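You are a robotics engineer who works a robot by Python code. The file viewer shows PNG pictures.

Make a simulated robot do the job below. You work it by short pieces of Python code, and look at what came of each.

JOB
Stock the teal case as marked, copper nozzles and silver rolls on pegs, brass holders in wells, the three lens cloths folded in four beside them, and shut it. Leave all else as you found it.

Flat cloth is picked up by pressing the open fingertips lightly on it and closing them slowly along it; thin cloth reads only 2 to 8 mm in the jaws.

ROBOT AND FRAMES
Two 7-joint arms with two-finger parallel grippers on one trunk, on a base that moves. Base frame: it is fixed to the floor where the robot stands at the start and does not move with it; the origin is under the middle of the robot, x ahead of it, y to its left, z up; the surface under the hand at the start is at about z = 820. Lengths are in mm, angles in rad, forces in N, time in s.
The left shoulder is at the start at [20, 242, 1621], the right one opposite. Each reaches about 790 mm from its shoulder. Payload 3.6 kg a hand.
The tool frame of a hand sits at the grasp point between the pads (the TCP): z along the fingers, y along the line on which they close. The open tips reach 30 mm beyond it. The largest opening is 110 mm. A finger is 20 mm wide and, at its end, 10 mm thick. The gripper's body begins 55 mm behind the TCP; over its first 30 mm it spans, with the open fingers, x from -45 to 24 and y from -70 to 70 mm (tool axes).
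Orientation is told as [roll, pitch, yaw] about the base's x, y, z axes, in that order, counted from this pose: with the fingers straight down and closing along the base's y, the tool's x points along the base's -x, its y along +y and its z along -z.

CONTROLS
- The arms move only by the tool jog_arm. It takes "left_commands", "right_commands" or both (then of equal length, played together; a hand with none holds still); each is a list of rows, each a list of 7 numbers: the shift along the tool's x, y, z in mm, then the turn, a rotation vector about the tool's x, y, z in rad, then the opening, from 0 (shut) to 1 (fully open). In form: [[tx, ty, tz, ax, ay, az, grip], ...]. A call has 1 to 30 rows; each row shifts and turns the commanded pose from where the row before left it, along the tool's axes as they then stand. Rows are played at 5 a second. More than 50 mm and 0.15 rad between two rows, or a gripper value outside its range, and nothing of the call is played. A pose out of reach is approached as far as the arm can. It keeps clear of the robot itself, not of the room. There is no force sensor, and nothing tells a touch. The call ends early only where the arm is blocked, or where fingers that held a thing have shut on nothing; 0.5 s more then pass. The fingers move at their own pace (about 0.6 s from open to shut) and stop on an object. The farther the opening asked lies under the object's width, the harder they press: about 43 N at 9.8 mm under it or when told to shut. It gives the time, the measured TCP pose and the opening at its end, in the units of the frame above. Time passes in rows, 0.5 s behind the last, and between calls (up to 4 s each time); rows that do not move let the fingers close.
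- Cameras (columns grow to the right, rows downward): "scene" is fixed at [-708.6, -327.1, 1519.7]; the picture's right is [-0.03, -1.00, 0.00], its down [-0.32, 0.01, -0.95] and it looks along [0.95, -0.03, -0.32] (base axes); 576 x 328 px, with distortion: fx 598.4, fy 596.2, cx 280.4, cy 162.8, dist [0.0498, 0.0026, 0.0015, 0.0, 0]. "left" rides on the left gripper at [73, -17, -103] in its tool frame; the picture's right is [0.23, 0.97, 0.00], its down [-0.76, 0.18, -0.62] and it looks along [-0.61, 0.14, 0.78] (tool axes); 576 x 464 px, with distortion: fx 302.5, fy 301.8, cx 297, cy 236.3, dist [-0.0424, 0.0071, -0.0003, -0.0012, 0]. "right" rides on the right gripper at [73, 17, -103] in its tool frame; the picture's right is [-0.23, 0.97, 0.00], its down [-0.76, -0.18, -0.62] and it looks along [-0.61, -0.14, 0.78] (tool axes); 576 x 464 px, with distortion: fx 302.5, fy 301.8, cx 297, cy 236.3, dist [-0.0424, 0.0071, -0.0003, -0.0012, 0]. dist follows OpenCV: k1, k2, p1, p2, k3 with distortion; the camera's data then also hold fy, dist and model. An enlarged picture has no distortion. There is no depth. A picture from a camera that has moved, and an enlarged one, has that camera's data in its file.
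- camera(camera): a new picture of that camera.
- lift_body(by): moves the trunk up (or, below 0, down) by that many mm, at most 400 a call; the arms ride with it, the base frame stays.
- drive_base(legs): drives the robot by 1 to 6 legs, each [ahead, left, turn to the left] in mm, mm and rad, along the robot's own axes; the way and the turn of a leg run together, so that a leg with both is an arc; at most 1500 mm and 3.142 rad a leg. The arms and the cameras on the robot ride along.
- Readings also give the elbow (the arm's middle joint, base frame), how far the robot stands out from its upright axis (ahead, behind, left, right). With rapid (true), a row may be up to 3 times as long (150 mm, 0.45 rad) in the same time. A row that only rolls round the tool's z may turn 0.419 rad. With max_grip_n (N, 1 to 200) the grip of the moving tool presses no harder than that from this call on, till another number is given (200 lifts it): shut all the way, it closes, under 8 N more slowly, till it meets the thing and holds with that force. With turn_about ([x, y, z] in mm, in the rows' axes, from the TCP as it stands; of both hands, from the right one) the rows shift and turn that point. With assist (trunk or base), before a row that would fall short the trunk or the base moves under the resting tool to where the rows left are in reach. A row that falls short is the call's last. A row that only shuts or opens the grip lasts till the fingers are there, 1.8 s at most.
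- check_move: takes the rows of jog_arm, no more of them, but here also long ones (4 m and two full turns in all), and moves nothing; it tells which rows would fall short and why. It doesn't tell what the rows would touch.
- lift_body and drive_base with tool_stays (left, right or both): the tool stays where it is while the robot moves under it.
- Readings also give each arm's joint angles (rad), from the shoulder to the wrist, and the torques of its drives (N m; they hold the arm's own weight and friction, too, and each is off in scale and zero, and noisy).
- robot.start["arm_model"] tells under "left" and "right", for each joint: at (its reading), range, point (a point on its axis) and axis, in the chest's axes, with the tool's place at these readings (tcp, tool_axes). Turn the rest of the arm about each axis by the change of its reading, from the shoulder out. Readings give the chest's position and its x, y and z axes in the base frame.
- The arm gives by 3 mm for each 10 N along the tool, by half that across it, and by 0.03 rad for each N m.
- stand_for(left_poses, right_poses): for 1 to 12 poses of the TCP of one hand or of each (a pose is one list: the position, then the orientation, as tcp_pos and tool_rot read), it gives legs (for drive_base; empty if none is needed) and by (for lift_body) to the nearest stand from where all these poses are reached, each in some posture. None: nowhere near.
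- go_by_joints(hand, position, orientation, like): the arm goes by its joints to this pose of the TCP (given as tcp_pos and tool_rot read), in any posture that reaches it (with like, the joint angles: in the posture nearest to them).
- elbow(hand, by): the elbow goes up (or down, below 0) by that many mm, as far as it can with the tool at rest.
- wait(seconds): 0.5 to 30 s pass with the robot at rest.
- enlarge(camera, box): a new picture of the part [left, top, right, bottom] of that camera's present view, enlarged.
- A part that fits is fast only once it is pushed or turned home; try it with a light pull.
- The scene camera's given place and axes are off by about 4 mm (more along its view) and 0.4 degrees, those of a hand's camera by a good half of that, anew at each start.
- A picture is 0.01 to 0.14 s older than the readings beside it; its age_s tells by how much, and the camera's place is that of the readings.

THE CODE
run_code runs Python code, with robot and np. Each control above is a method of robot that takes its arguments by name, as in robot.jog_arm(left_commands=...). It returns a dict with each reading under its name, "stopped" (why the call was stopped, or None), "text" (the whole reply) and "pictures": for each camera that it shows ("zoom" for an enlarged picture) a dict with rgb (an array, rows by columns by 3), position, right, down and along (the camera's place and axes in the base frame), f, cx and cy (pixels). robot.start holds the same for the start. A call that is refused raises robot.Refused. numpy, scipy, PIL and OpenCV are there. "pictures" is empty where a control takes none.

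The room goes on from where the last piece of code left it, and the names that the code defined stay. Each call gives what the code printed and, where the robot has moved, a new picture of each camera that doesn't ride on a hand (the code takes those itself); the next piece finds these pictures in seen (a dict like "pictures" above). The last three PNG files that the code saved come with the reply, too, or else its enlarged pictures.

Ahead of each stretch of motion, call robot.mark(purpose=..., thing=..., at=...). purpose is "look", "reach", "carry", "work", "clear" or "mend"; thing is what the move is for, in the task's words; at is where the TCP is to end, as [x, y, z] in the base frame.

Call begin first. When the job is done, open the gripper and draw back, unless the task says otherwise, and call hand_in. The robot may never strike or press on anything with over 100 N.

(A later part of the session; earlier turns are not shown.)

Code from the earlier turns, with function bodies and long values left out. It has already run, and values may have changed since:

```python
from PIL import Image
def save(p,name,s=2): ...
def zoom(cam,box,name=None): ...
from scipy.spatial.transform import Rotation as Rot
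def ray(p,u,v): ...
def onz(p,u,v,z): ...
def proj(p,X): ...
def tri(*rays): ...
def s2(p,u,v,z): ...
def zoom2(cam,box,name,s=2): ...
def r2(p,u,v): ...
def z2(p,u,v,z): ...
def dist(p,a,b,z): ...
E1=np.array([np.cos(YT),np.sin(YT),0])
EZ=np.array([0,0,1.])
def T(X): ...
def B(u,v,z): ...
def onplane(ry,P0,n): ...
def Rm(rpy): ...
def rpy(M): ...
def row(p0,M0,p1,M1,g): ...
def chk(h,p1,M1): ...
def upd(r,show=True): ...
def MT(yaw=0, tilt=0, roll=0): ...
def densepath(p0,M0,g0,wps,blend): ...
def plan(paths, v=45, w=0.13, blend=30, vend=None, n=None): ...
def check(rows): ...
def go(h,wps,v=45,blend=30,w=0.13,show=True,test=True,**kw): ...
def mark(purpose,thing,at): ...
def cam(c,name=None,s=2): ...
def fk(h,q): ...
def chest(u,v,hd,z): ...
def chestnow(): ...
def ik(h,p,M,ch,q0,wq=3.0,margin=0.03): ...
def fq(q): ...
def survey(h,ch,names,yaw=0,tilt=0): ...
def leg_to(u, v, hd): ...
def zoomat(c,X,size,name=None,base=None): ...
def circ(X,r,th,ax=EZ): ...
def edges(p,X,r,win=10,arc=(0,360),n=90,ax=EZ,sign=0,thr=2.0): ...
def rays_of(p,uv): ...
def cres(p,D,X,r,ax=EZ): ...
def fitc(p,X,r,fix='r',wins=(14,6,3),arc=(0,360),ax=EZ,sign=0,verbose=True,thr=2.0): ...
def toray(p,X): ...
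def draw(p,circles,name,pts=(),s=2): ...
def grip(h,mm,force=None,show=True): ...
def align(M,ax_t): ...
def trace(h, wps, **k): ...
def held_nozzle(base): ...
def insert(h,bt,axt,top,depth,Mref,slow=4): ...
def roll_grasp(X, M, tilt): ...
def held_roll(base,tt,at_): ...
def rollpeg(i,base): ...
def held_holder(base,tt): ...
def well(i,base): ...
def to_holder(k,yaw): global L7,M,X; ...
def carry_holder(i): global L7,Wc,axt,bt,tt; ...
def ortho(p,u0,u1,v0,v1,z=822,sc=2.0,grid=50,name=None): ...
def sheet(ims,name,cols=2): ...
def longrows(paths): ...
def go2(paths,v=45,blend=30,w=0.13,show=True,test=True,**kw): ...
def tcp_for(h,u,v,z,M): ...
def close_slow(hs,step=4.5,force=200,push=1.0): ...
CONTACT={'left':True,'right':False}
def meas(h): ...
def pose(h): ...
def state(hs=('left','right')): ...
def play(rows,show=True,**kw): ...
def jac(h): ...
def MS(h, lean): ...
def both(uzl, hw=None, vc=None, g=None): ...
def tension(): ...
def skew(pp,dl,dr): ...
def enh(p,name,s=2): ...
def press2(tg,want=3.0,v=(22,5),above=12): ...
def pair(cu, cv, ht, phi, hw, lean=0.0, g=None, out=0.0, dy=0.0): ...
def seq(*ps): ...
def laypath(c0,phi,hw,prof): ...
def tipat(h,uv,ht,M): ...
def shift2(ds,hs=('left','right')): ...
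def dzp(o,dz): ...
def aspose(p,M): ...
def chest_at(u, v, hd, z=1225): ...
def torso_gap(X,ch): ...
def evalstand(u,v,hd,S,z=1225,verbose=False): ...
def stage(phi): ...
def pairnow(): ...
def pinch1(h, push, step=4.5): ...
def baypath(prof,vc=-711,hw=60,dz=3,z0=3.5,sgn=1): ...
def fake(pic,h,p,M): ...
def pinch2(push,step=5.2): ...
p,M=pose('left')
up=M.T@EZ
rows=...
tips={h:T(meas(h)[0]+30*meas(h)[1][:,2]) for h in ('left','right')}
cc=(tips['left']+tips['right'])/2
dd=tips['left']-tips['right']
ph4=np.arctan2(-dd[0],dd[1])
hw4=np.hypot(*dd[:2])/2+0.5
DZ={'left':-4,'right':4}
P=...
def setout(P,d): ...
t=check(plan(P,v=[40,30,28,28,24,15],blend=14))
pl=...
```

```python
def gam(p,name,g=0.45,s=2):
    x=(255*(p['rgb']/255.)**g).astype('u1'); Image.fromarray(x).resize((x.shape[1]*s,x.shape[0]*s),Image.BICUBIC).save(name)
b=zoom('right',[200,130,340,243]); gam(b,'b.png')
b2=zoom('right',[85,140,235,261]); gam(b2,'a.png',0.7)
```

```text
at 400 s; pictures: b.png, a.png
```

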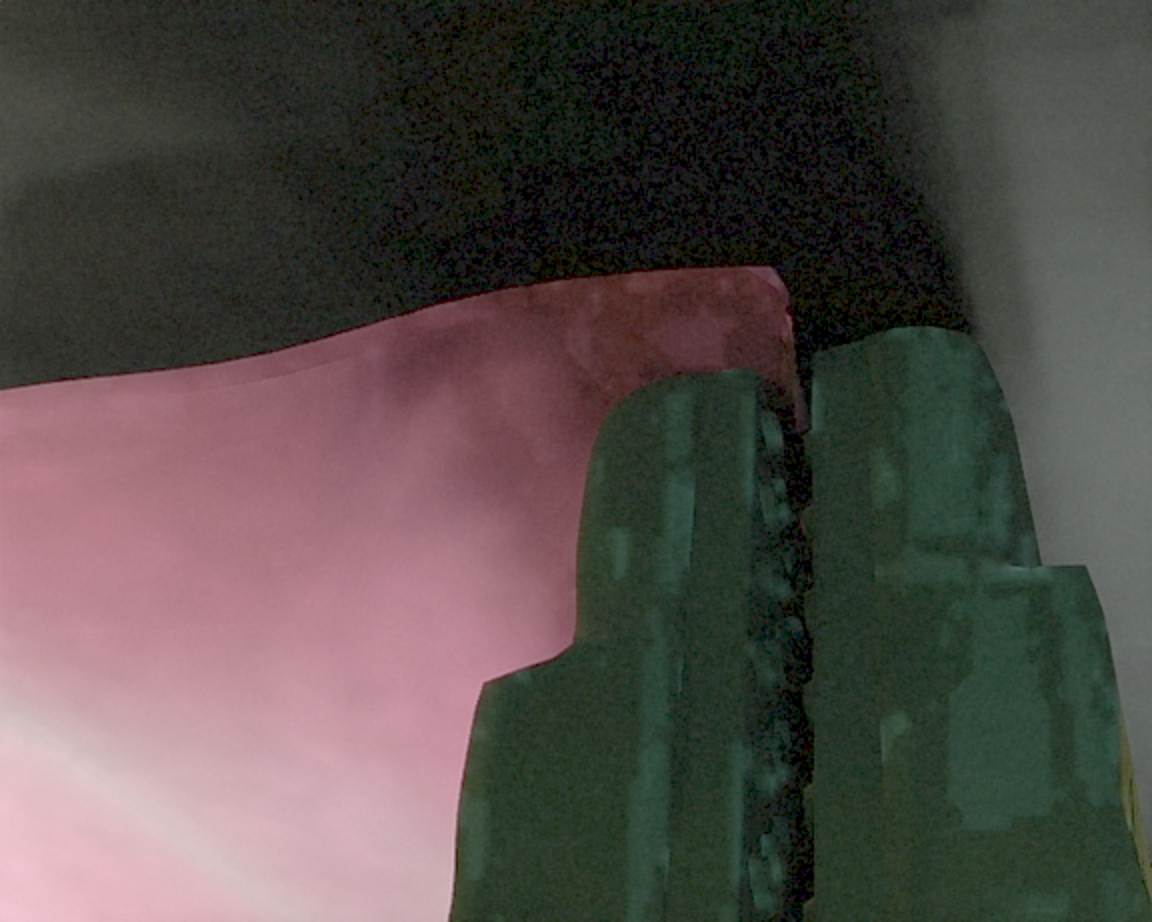

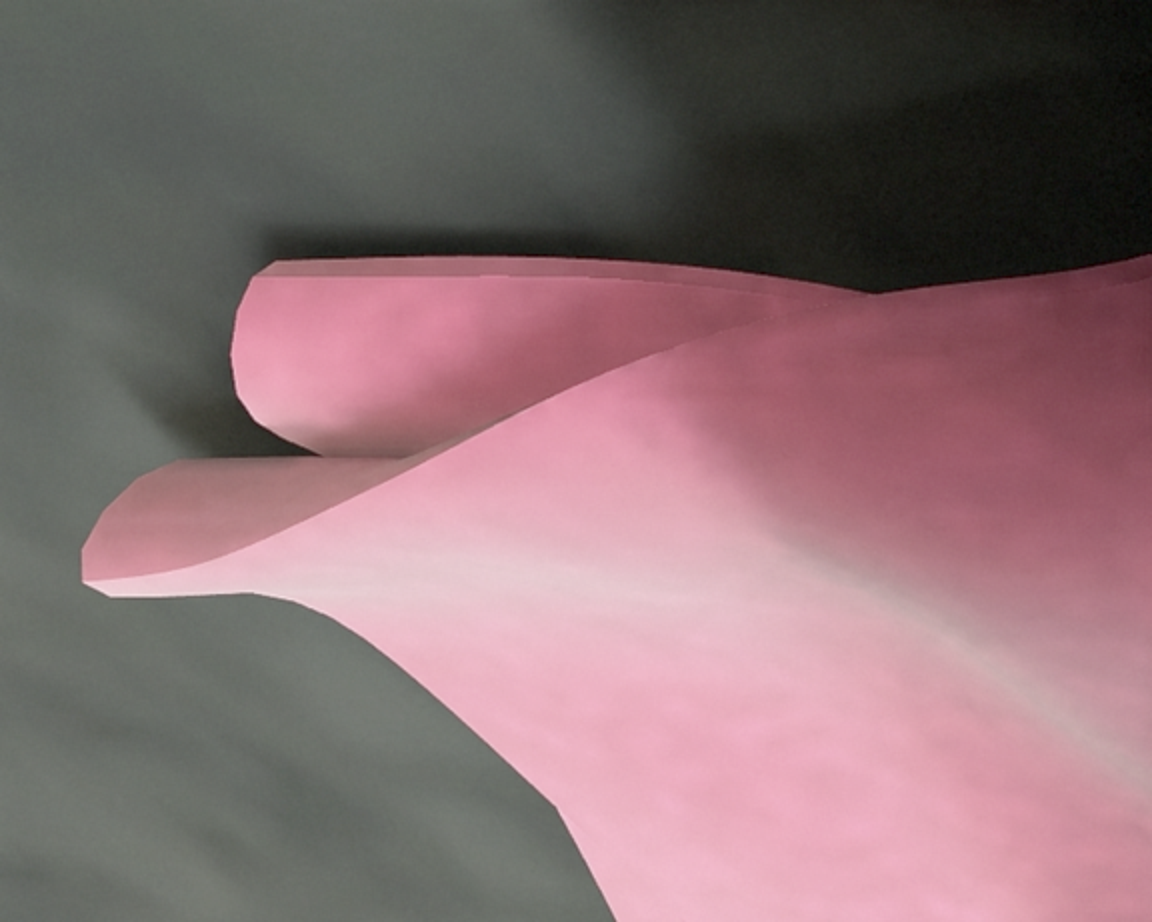

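```python
Mr3=pair(0,0,0,0,50,lean=0.06,out=0.09)['right'][1]
q0=tipat('right',(422,-1131),0,Mr3)
W=[(pose('right')[0]+[0,0,3],pose('right')[1],20/110),(q0+[0,0,14],Mr3,40/110),(q0+[0,0,1.5],Mr3,40/110)]
print(check(plan({'right':W},v=[10,10,6],blend=2)))
mark('mend','pink lens cloth',q0)
go('right',W,v=[10,10,6],blend=2)
CONTACT['right']=True
pr=cam('right'); gam(pr,'r.png',0.6); b=zoom('right',[200,120,380,265]); gam(b,'b.png')
```

```text
every row is in reach
right T [  422.4 -1135.6   851.7] rpy ['-0.056', '-0.092', '1.570'] open 39.8 lag [ 0.  -0.4  0.9] elbowT [  429.7 -1441.1  1024. ] q [0.81 0.66 -1.40 2.28 1.38 -1.98 0.78]
t 401.6 baseT [  120.9 -1091.1] hd 0.196 chestT [  159.5 -1077.9  1225. ]
at 402 s; pictures: scene, r.png, b.png
```

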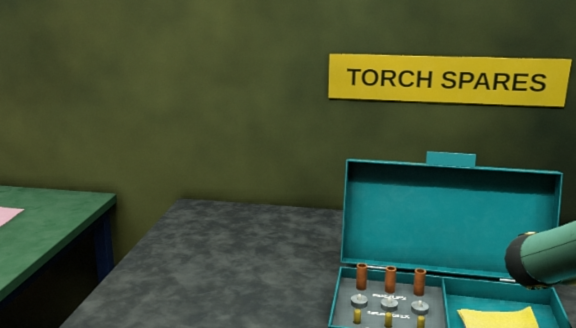

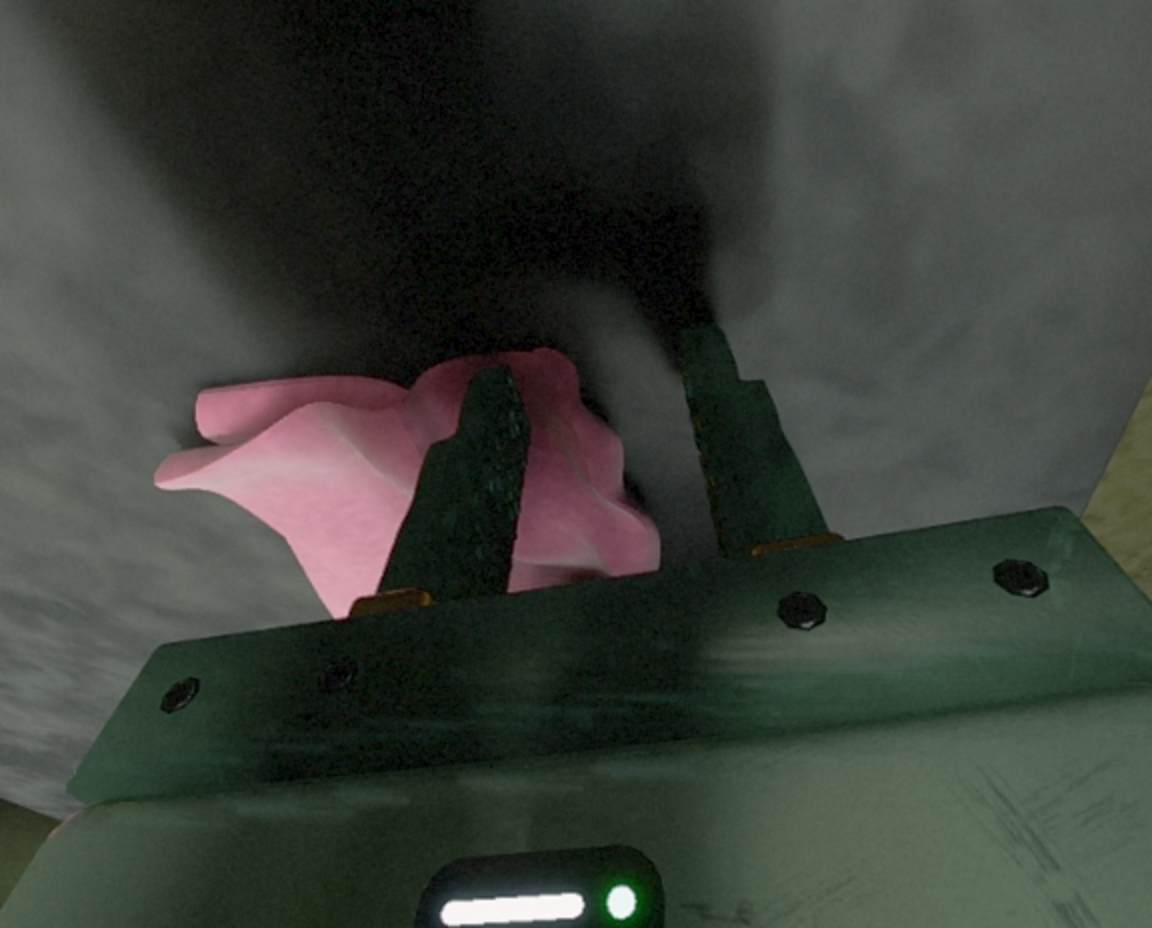

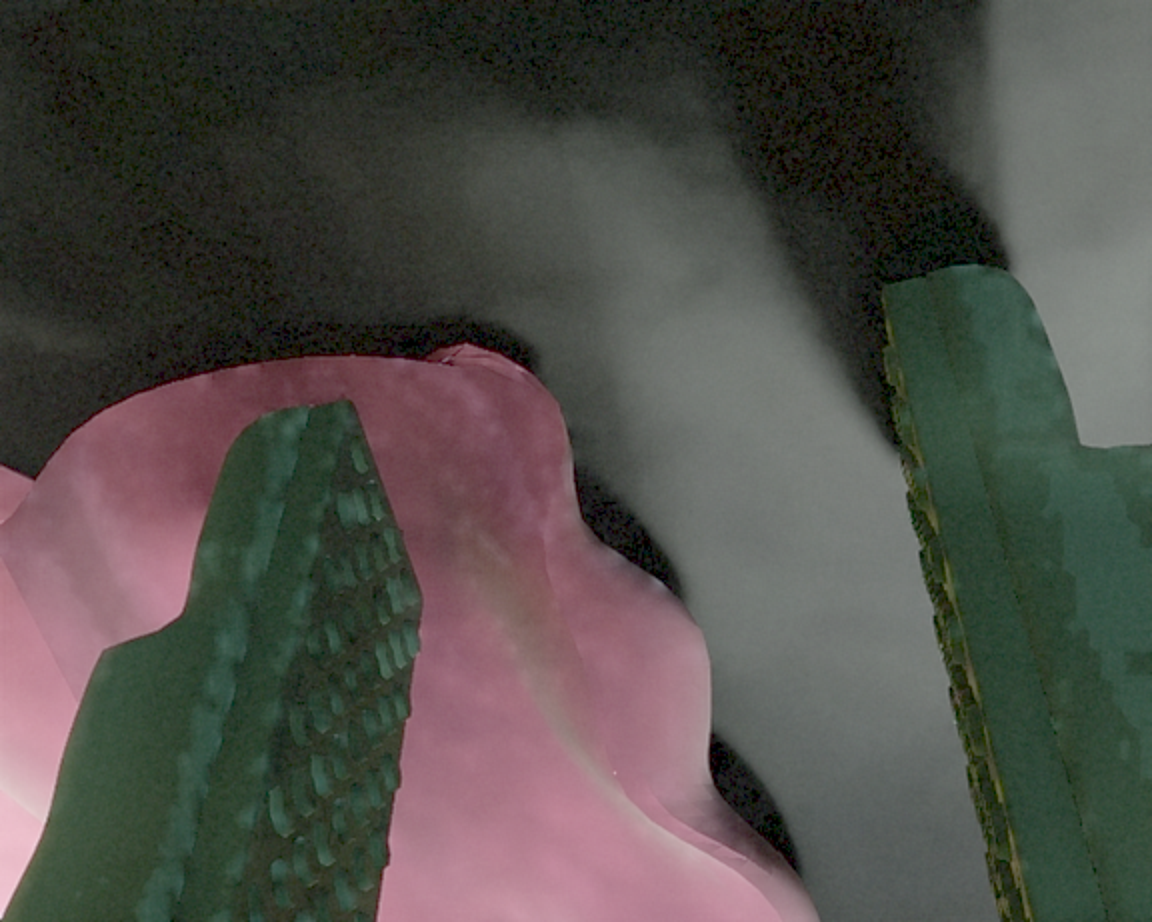

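```python
p,M=pose('right'); up=M.T@EZ
rows=[list(map(float,-1.6*up))+[0,0,0,40/110]]+[list(map(float,(0.3 if i%2==0 else -0.3)*up))+[0,0,0,g/110] for i,g in enumerate((34,28,22,16,10,0))]+[[0,0,0,0,0,0,0.]]
play({'right':rows})
pr=cam('right'); gam(pr,'r.png',0.6); b=zoom('right',[215,130,365,251]); gam(b,'b.png')
```

```text
right T [  422.  -1135.5   851.7] rpy ['-0.058', '-0.094', '1.574'] open 1.6 lag [-0.4 -0.3  2.5] elbowT [  430.1 -1441.1  1022.9] q [0.81 0.66 -1.40 2.29 1.38 -1.97 0.78]
t 403.7 baseT [  120.9 -1091.1] hd 0.196 chestT [  159.1 -1077.8  1225. ]
at 404 s; pictures: scene, r.png, b.png
```

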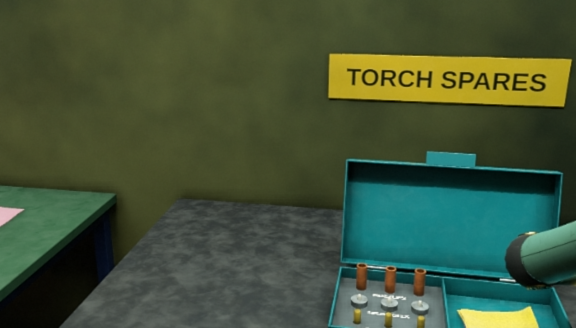

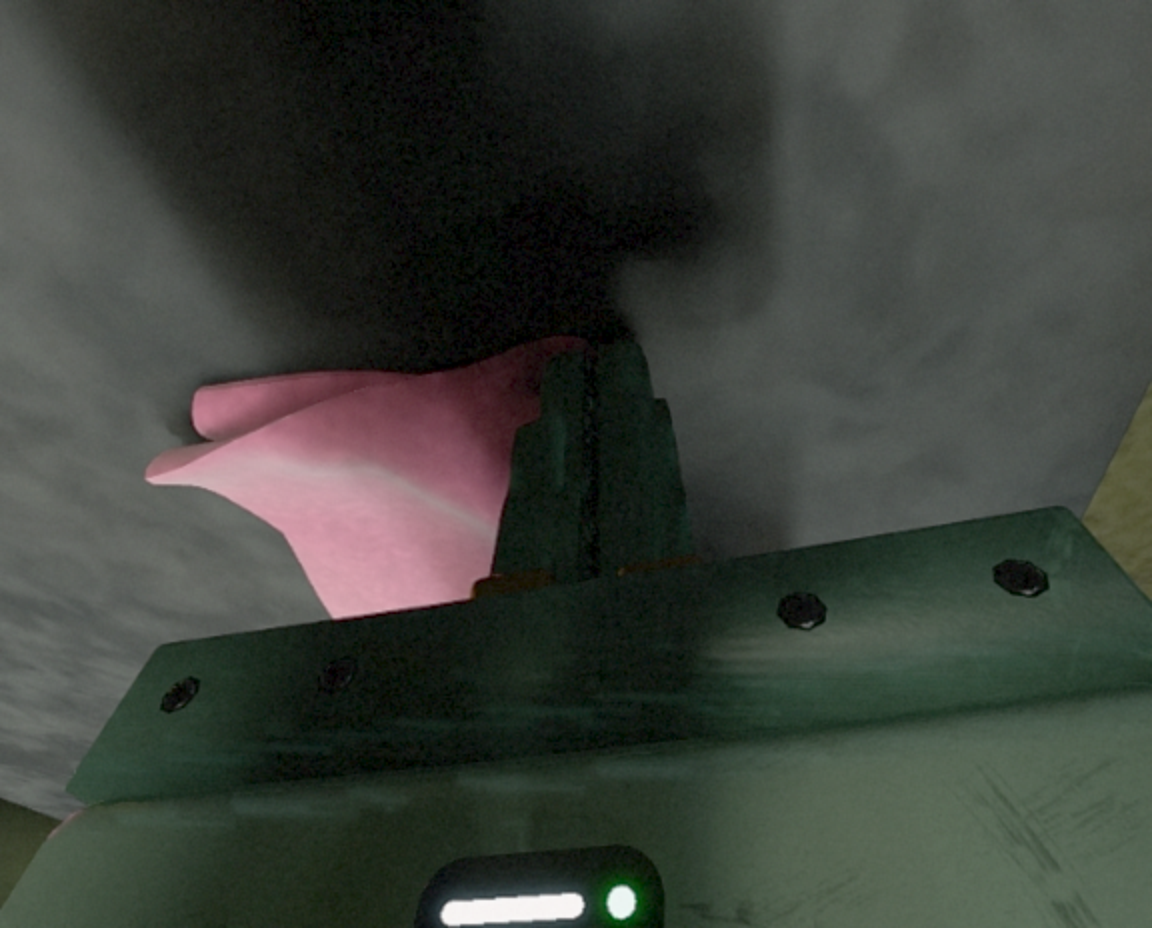

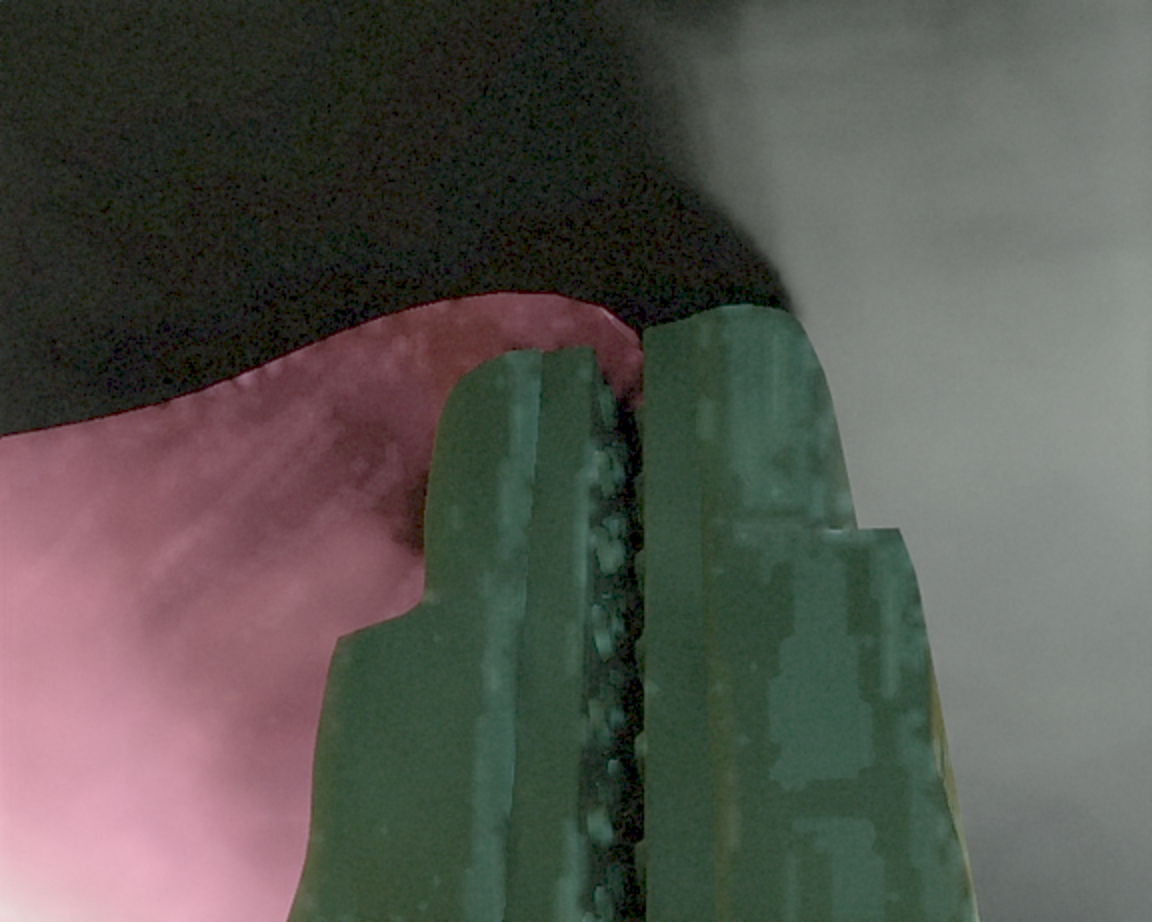

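```python
p0=pose('right')[0]
q0=tipat('right',(419,-1130),0,Mr3)
W=[(p0+B(-7,0,5),Mr3,16/110),(p0+B(-18,0,16),Mr3,44/110),(q0+[0,0,22],Mr3,44/110),(q0+[0,0,0.3],Mr3,44/110)]
t=check(plan({'right':W},v=[6,10,14,8],blend=3)); print(t)
if 'every row' in t:
    mark('mend','pink lens cloth',q0)
    go('right',W,v=[6,10,14,8],blend=3)
    pr=cam('right'); gam(pr,'r.png',0.6); b=zoom('right',[200,120,380,265]); gam(b,'b.png')
```

```text
every row is in reach
right T [  419.4 -1134.6   852.1] rpy ['-0.058', '-0.094', '1.574'] open 43.7 lag [ 0.  -0.4  2.5] elbowT [  427.6 -1440.5  1019.9] q [0.79 0.65 -1.38 2.29 1.38 -2.00 0.79]
t 405.6 baseT [  120.9 -1091.1] hd 0.196 chestT [  159.2 -1078.   1224.9]
at 406 s; pictures: scene, r.png, b.png
```

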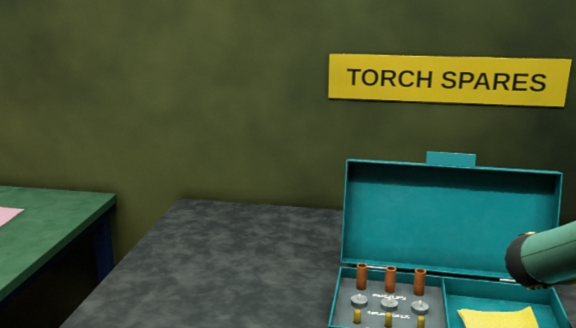

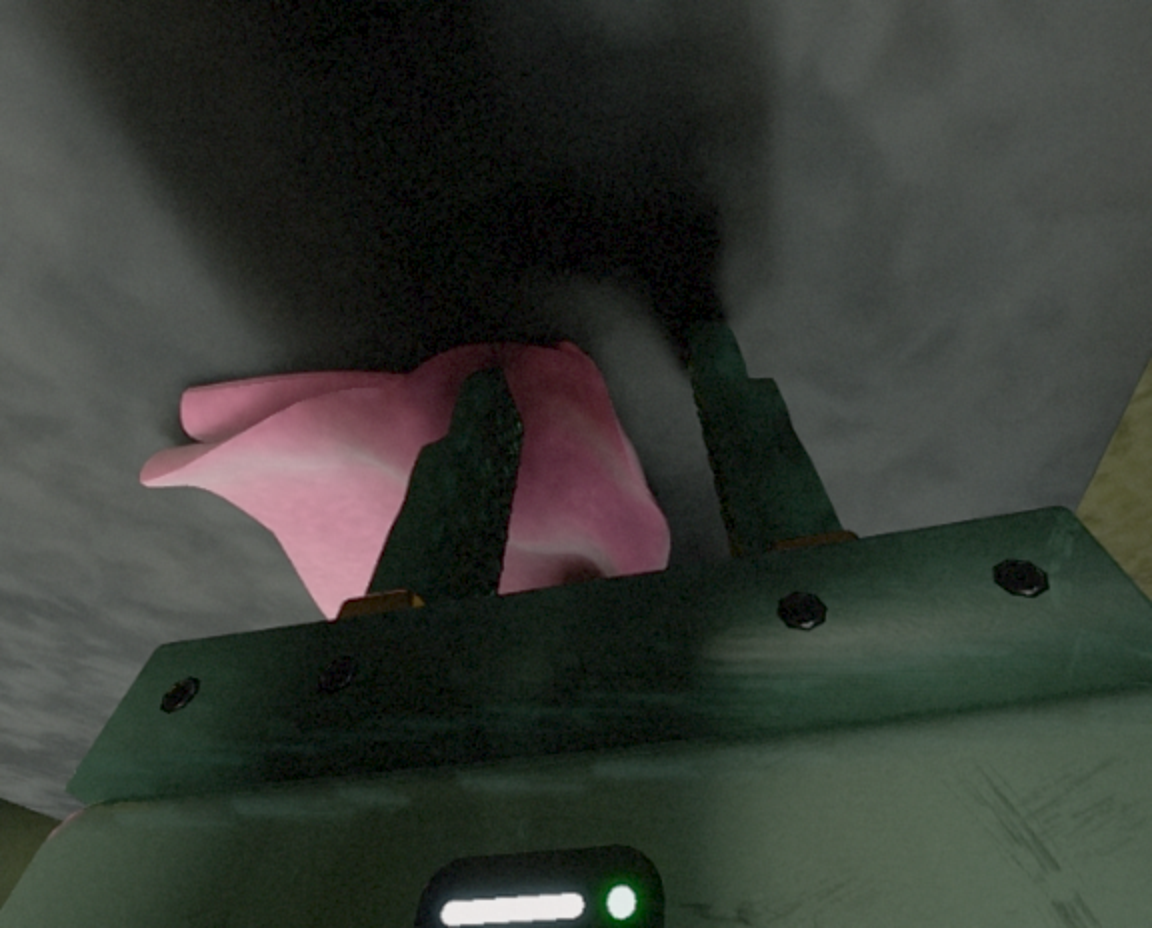

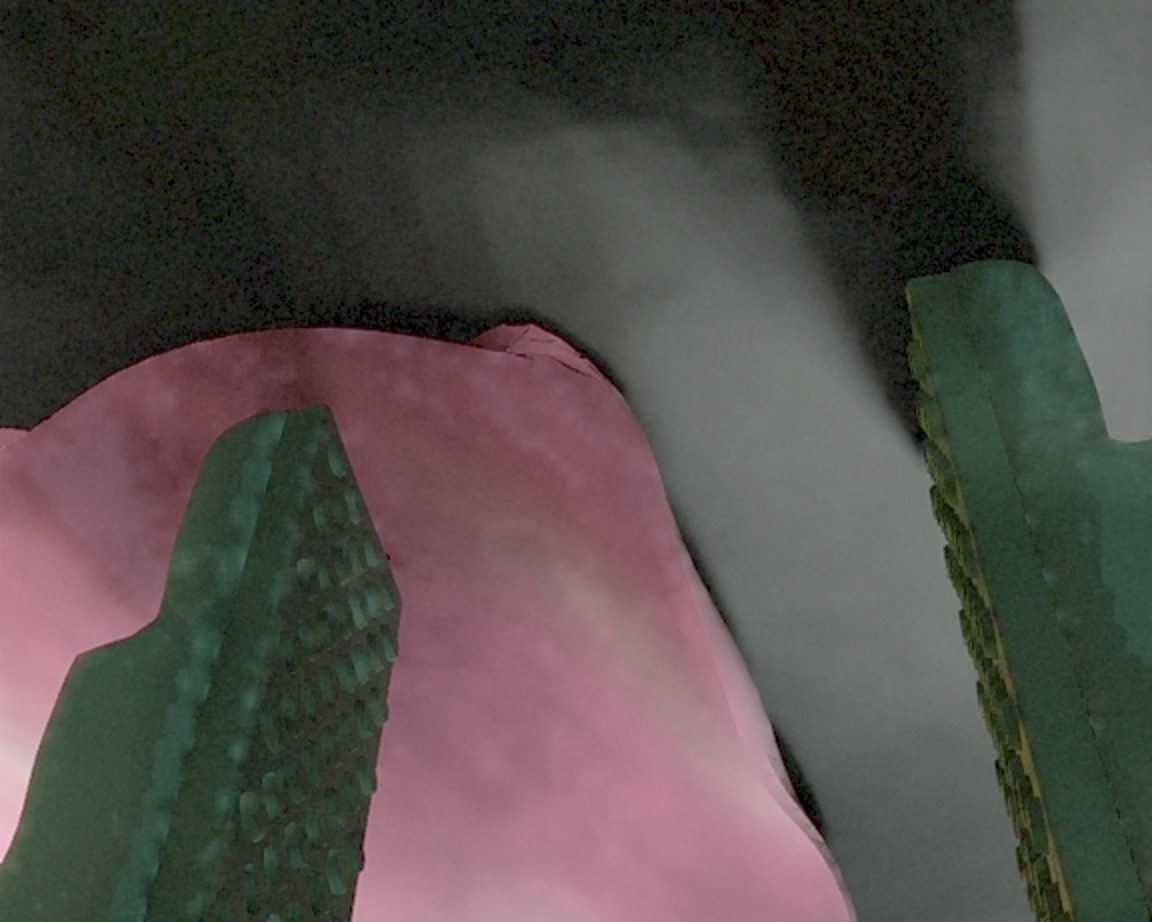

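```python
p,M=pose('right'); up=M.T@EZ
rows=[list(map(float,(0.3 if i%2 else -0.4)*up))+[0,0,0,g/110] for i,g in enumerate((38,32,26,20,14,8,0))]+[[0,0,0,0,0,0,0.]]
play({'right':rows})
pr=cam('right'); gam(pr,'r.png',0.6); b=zoom('right',[215,130,365,251]); gam(b,'b.png'); pl=cam('left','l.png')
```

```text
right T [  419.2 -1133.8   852.7] rpy ['-0.065', '-0.100', '1.572'] open 6.9 lag [-0.2  0.4  3.8] elbowT [  426.5 -1440.9  1020. ] q [0.79 0.65 -1.38 2.29 1.37 -2.00 0.79]
t 412.6 baseT [  120.9 -1091.1] hd 0.196 chestT [  159.  -1077.8  1224.8]
at 413 s; pictures: scene, r.png, b.png, l.png
```

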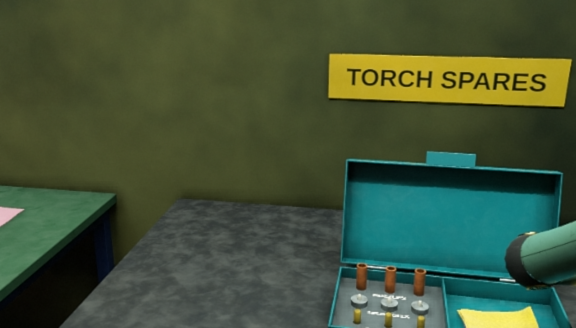

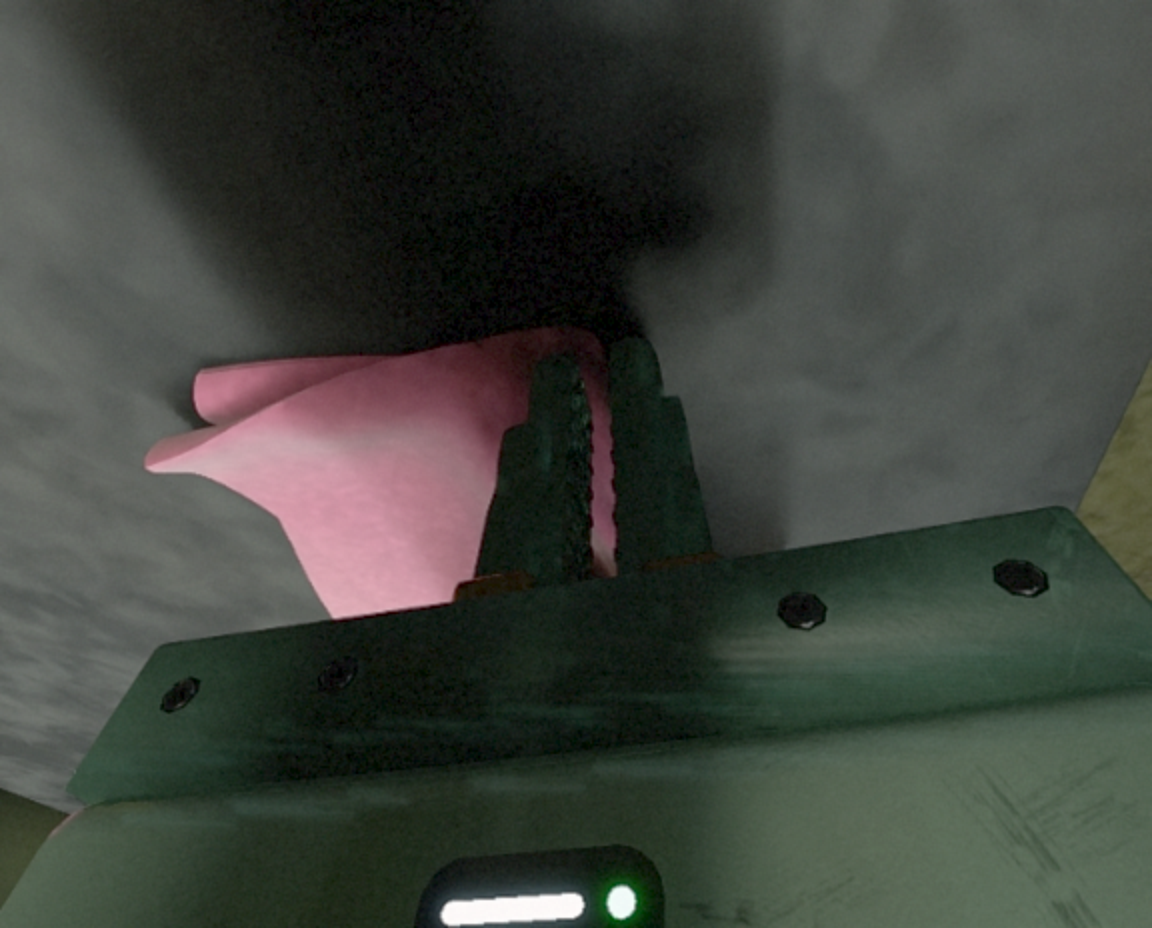

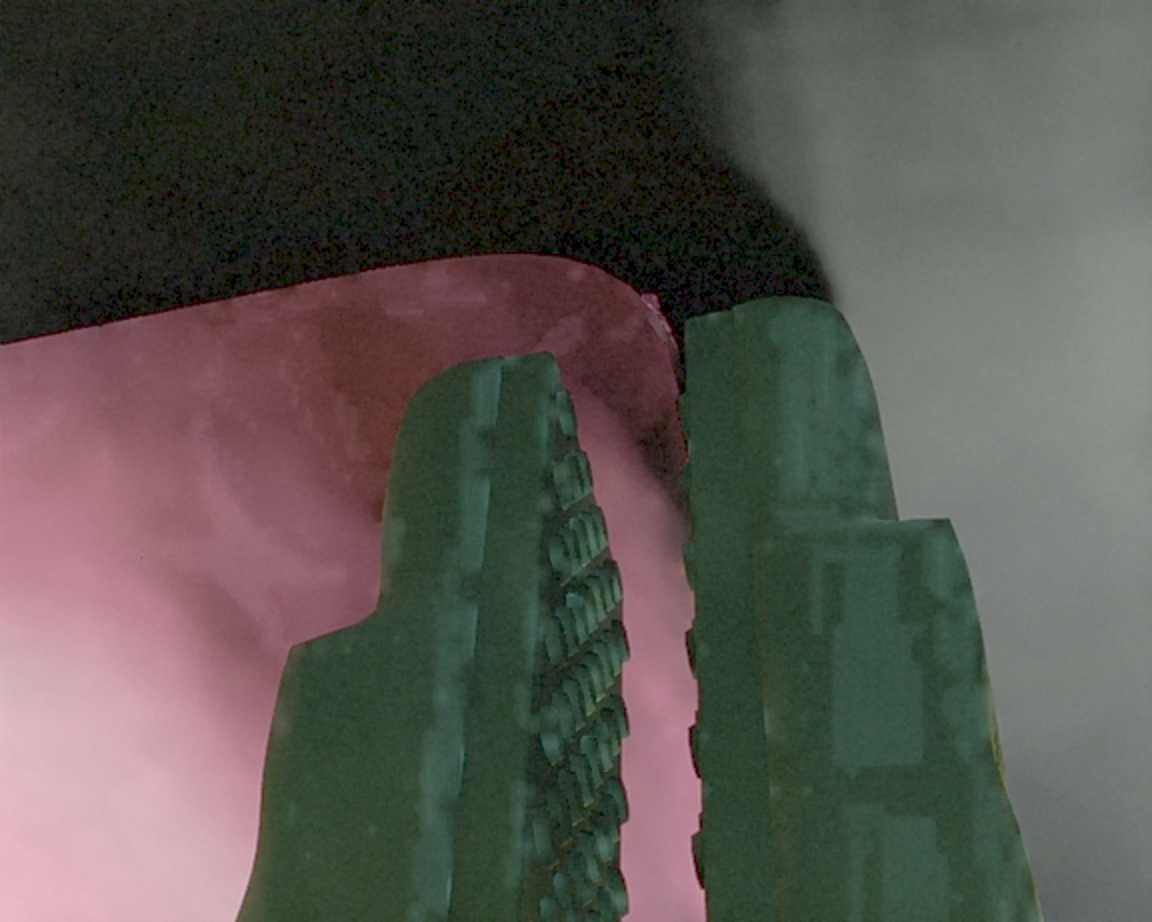

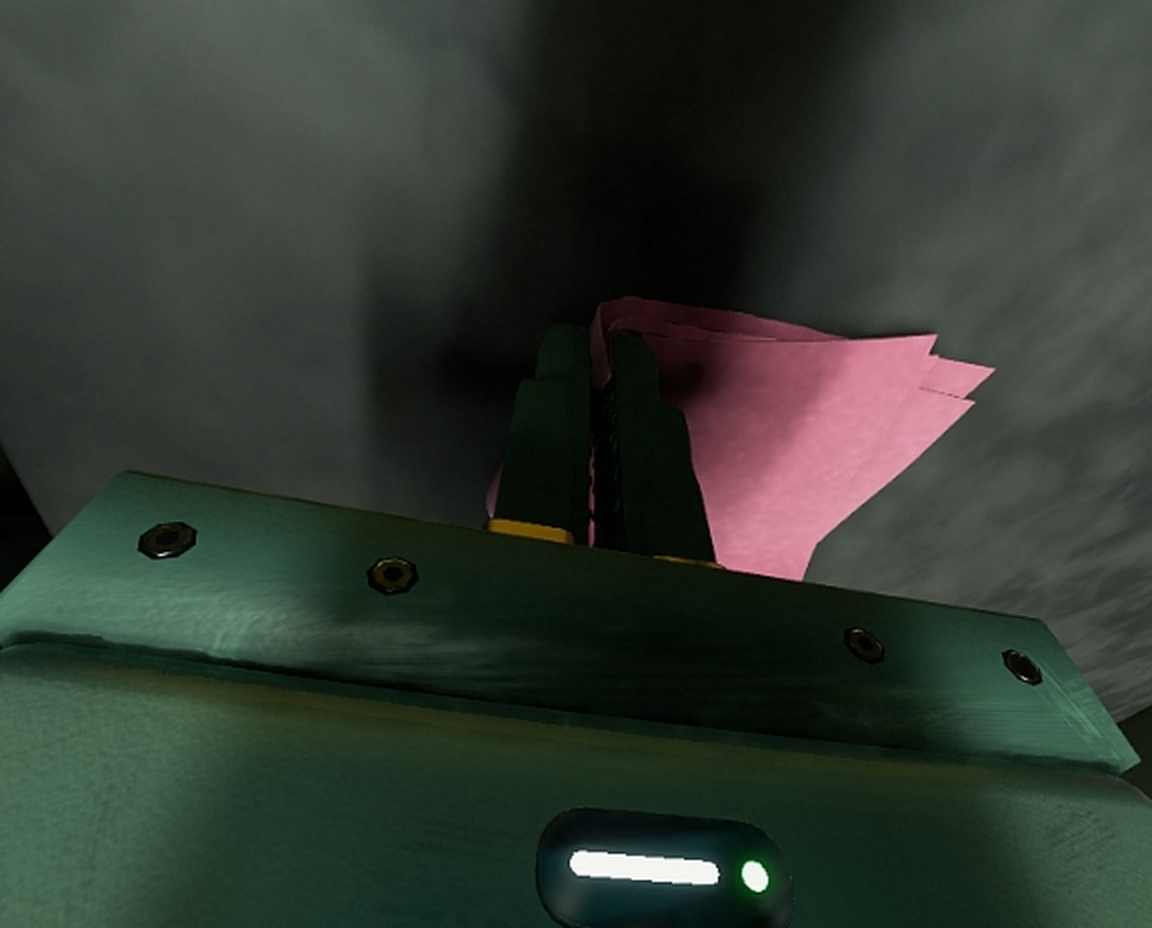

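```python
tips={h:T(meas(h)[0]+30*meas(h)[1][:,2]) for h in ('left','right')}; print(tips)
cc=(tips['left']+tips['right'])/2; dd=tips['left']-tips['right']; ph4=np.arctan2(-dd[0],dd[1]); hw4=np.hypot(*dd[:2])/2; print(cc,np.degrees(ph4),hw4)
DZ={'left':-1,'right':1}
P=seq(dzp(pair(cc[0]+8,cc[1],35,ph4*0.8,hw4,lean=0.1,out=0.1,dy=-ph4*0.8),{'left':1,'right':-1}),dzp(pair(cc[0]+60,cc[1]+5,135,ph4*0.2,hw4,out=0.1,dy=-ph4*0.2),DZ),dzp(pair(525,-1035,192,0,hw4,out=0.1),DZ))
mark('carry','pink lens cloth',P['left'][-1][0])
go2(P,v=[20,32,38],blend=20)
CONTACT['left']=CONTACT['right']=False
tension()
a=zoom2('left',[200,50,400,211],'a.png'); b=zoom2('right',[200,50,400,211],'b.png')
```

```text
{'left': array([  432.9, -1027.4,   828.1]), 'right': array([  421.2, -1130.8,   822.9])}
[  427.  -1079.1   825.5] -6.467844420462786 52.03842639292637
left T [ 525.7 -979.8 1042.5] rpy ['0.000', '-0.100', '-1.569'] open 3.9 lag [ 0.7  0.2 -0.4] elbowT [ 408.7 -702.3 1173.1] q [1.50 0.34 -1.32 1.82 2.19 -2.09 0.40]
right T [  525.7 -1091.2  1042.1] rpy ['0.004', '-0.105', '1.574'] open 1.8 lag [ 0.7 -1.2 -0.3] elbowT [  523.1 -1390.8  1156. ] q [1.42 0.54 -1.23 2.06 2.20 -2.17 0.84]
t 415.0 baseT [  120.9 -1091.1] hd 0.196 chestT [  159.7 -1077.8  1224. ]
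push (u,v) N [array([0.7, 0. ]), array([0.4, 0.1])]
at 415 s; pictures: scene, a.png, b.png
```

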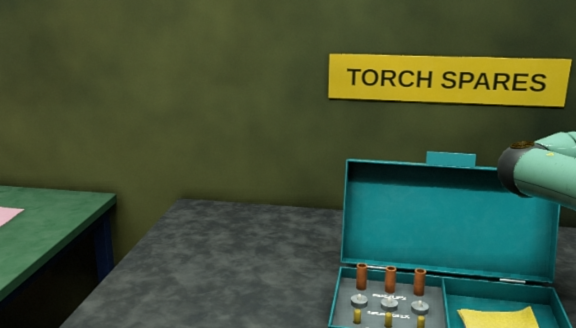

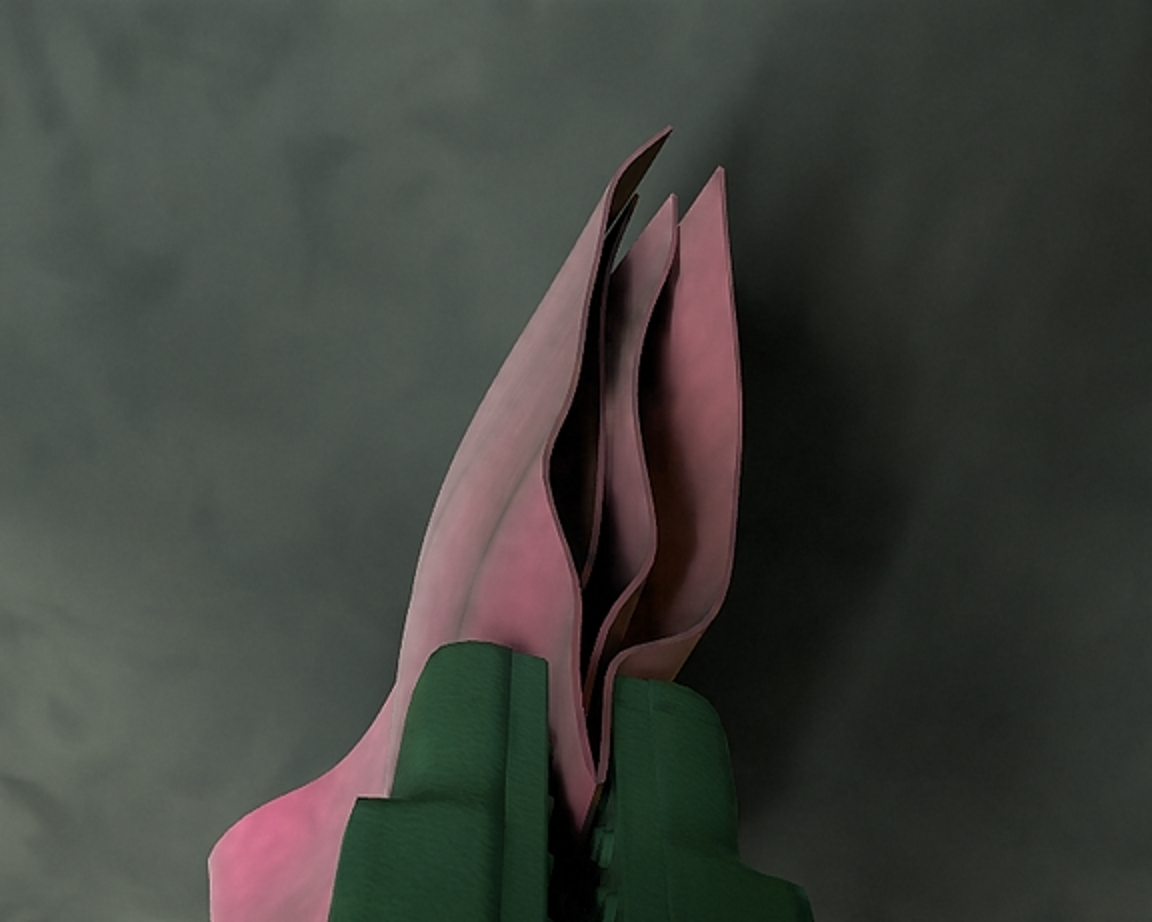

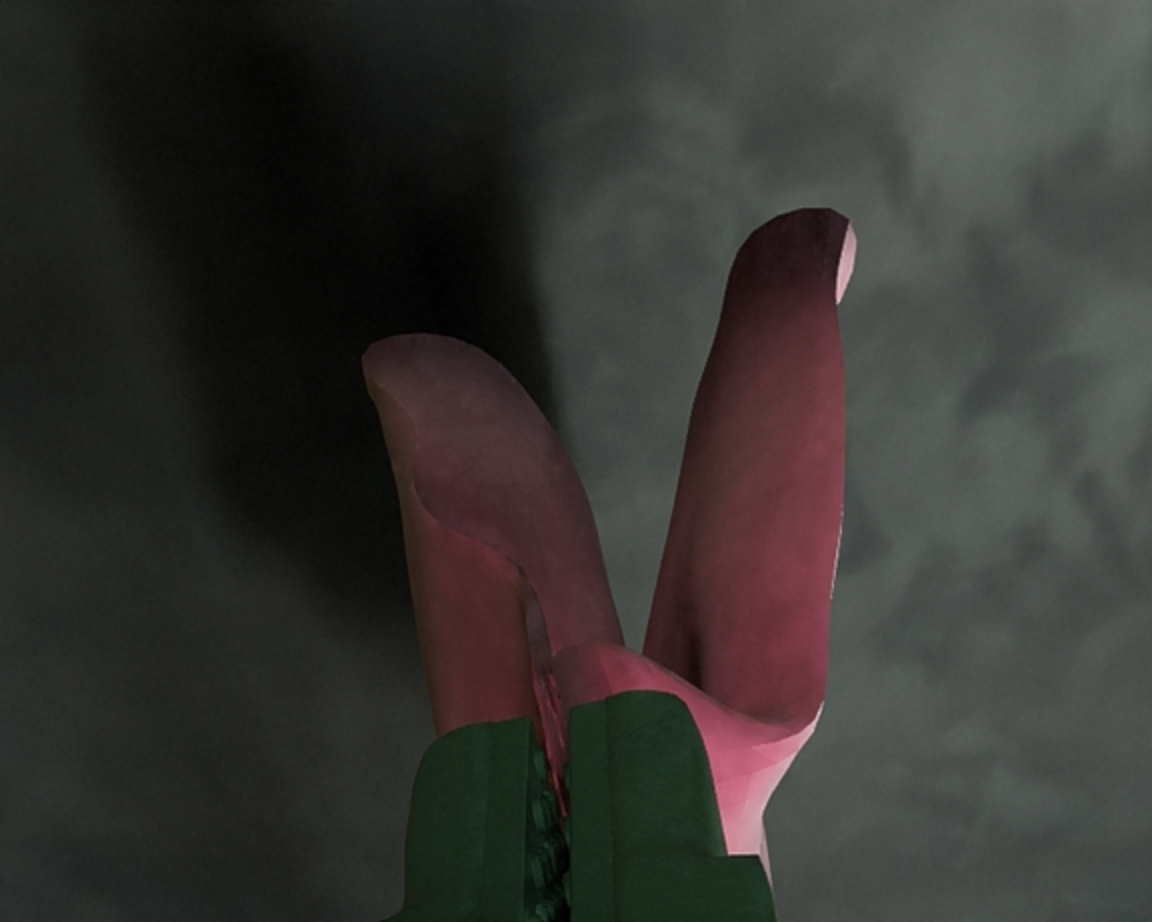

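```python
lg=leg_to(86,-772,0.195); print(lg)
mark('carry','pink lens cloth',B(492,-660,1042))
r=robot.drive_base(legs=[lg]); upd(r); print(r['stopped'])
pl=cam('left','l.png'); pr=cam('right','r.png')
sheet([ortho(pl,330,580,-830,-590,z=834,sc=2.4),ortho(pr,330,580,-830,-590,z=834,sc=2.4)],'c.png')
```

```text
[27.711057275528518, 319.7762732198364, -0.000999999999999994]
left T [ 489.4 -659.  1042.2] rpy ['0.000', '-0.100', '-1.573'] open 3.9 lag [-35.6 321.   -0.7] elbowT [ 373.4 -381.2 1173. ] q [1.50 0.34 -1.33 1.82 2.19 -2.09 0.40]
right T [ 489.1 -769.9 1042. ] rpy ['0.004', '-0.105', '1.571'] open 1.8 lag [-35.9 320.1  -0.4] elbowT [  484.5 -1068.6  1156.1] q [1.42 0.54 -1.23 2.06 2.20 -2.17 0.84]
t 417.6 baseT [  83.7 -761.5] hd 0.200 chestT [ 123.3 -756.  1223.9]
None
at 418 s; pictures: scene, l.png, r.png, c.png
```

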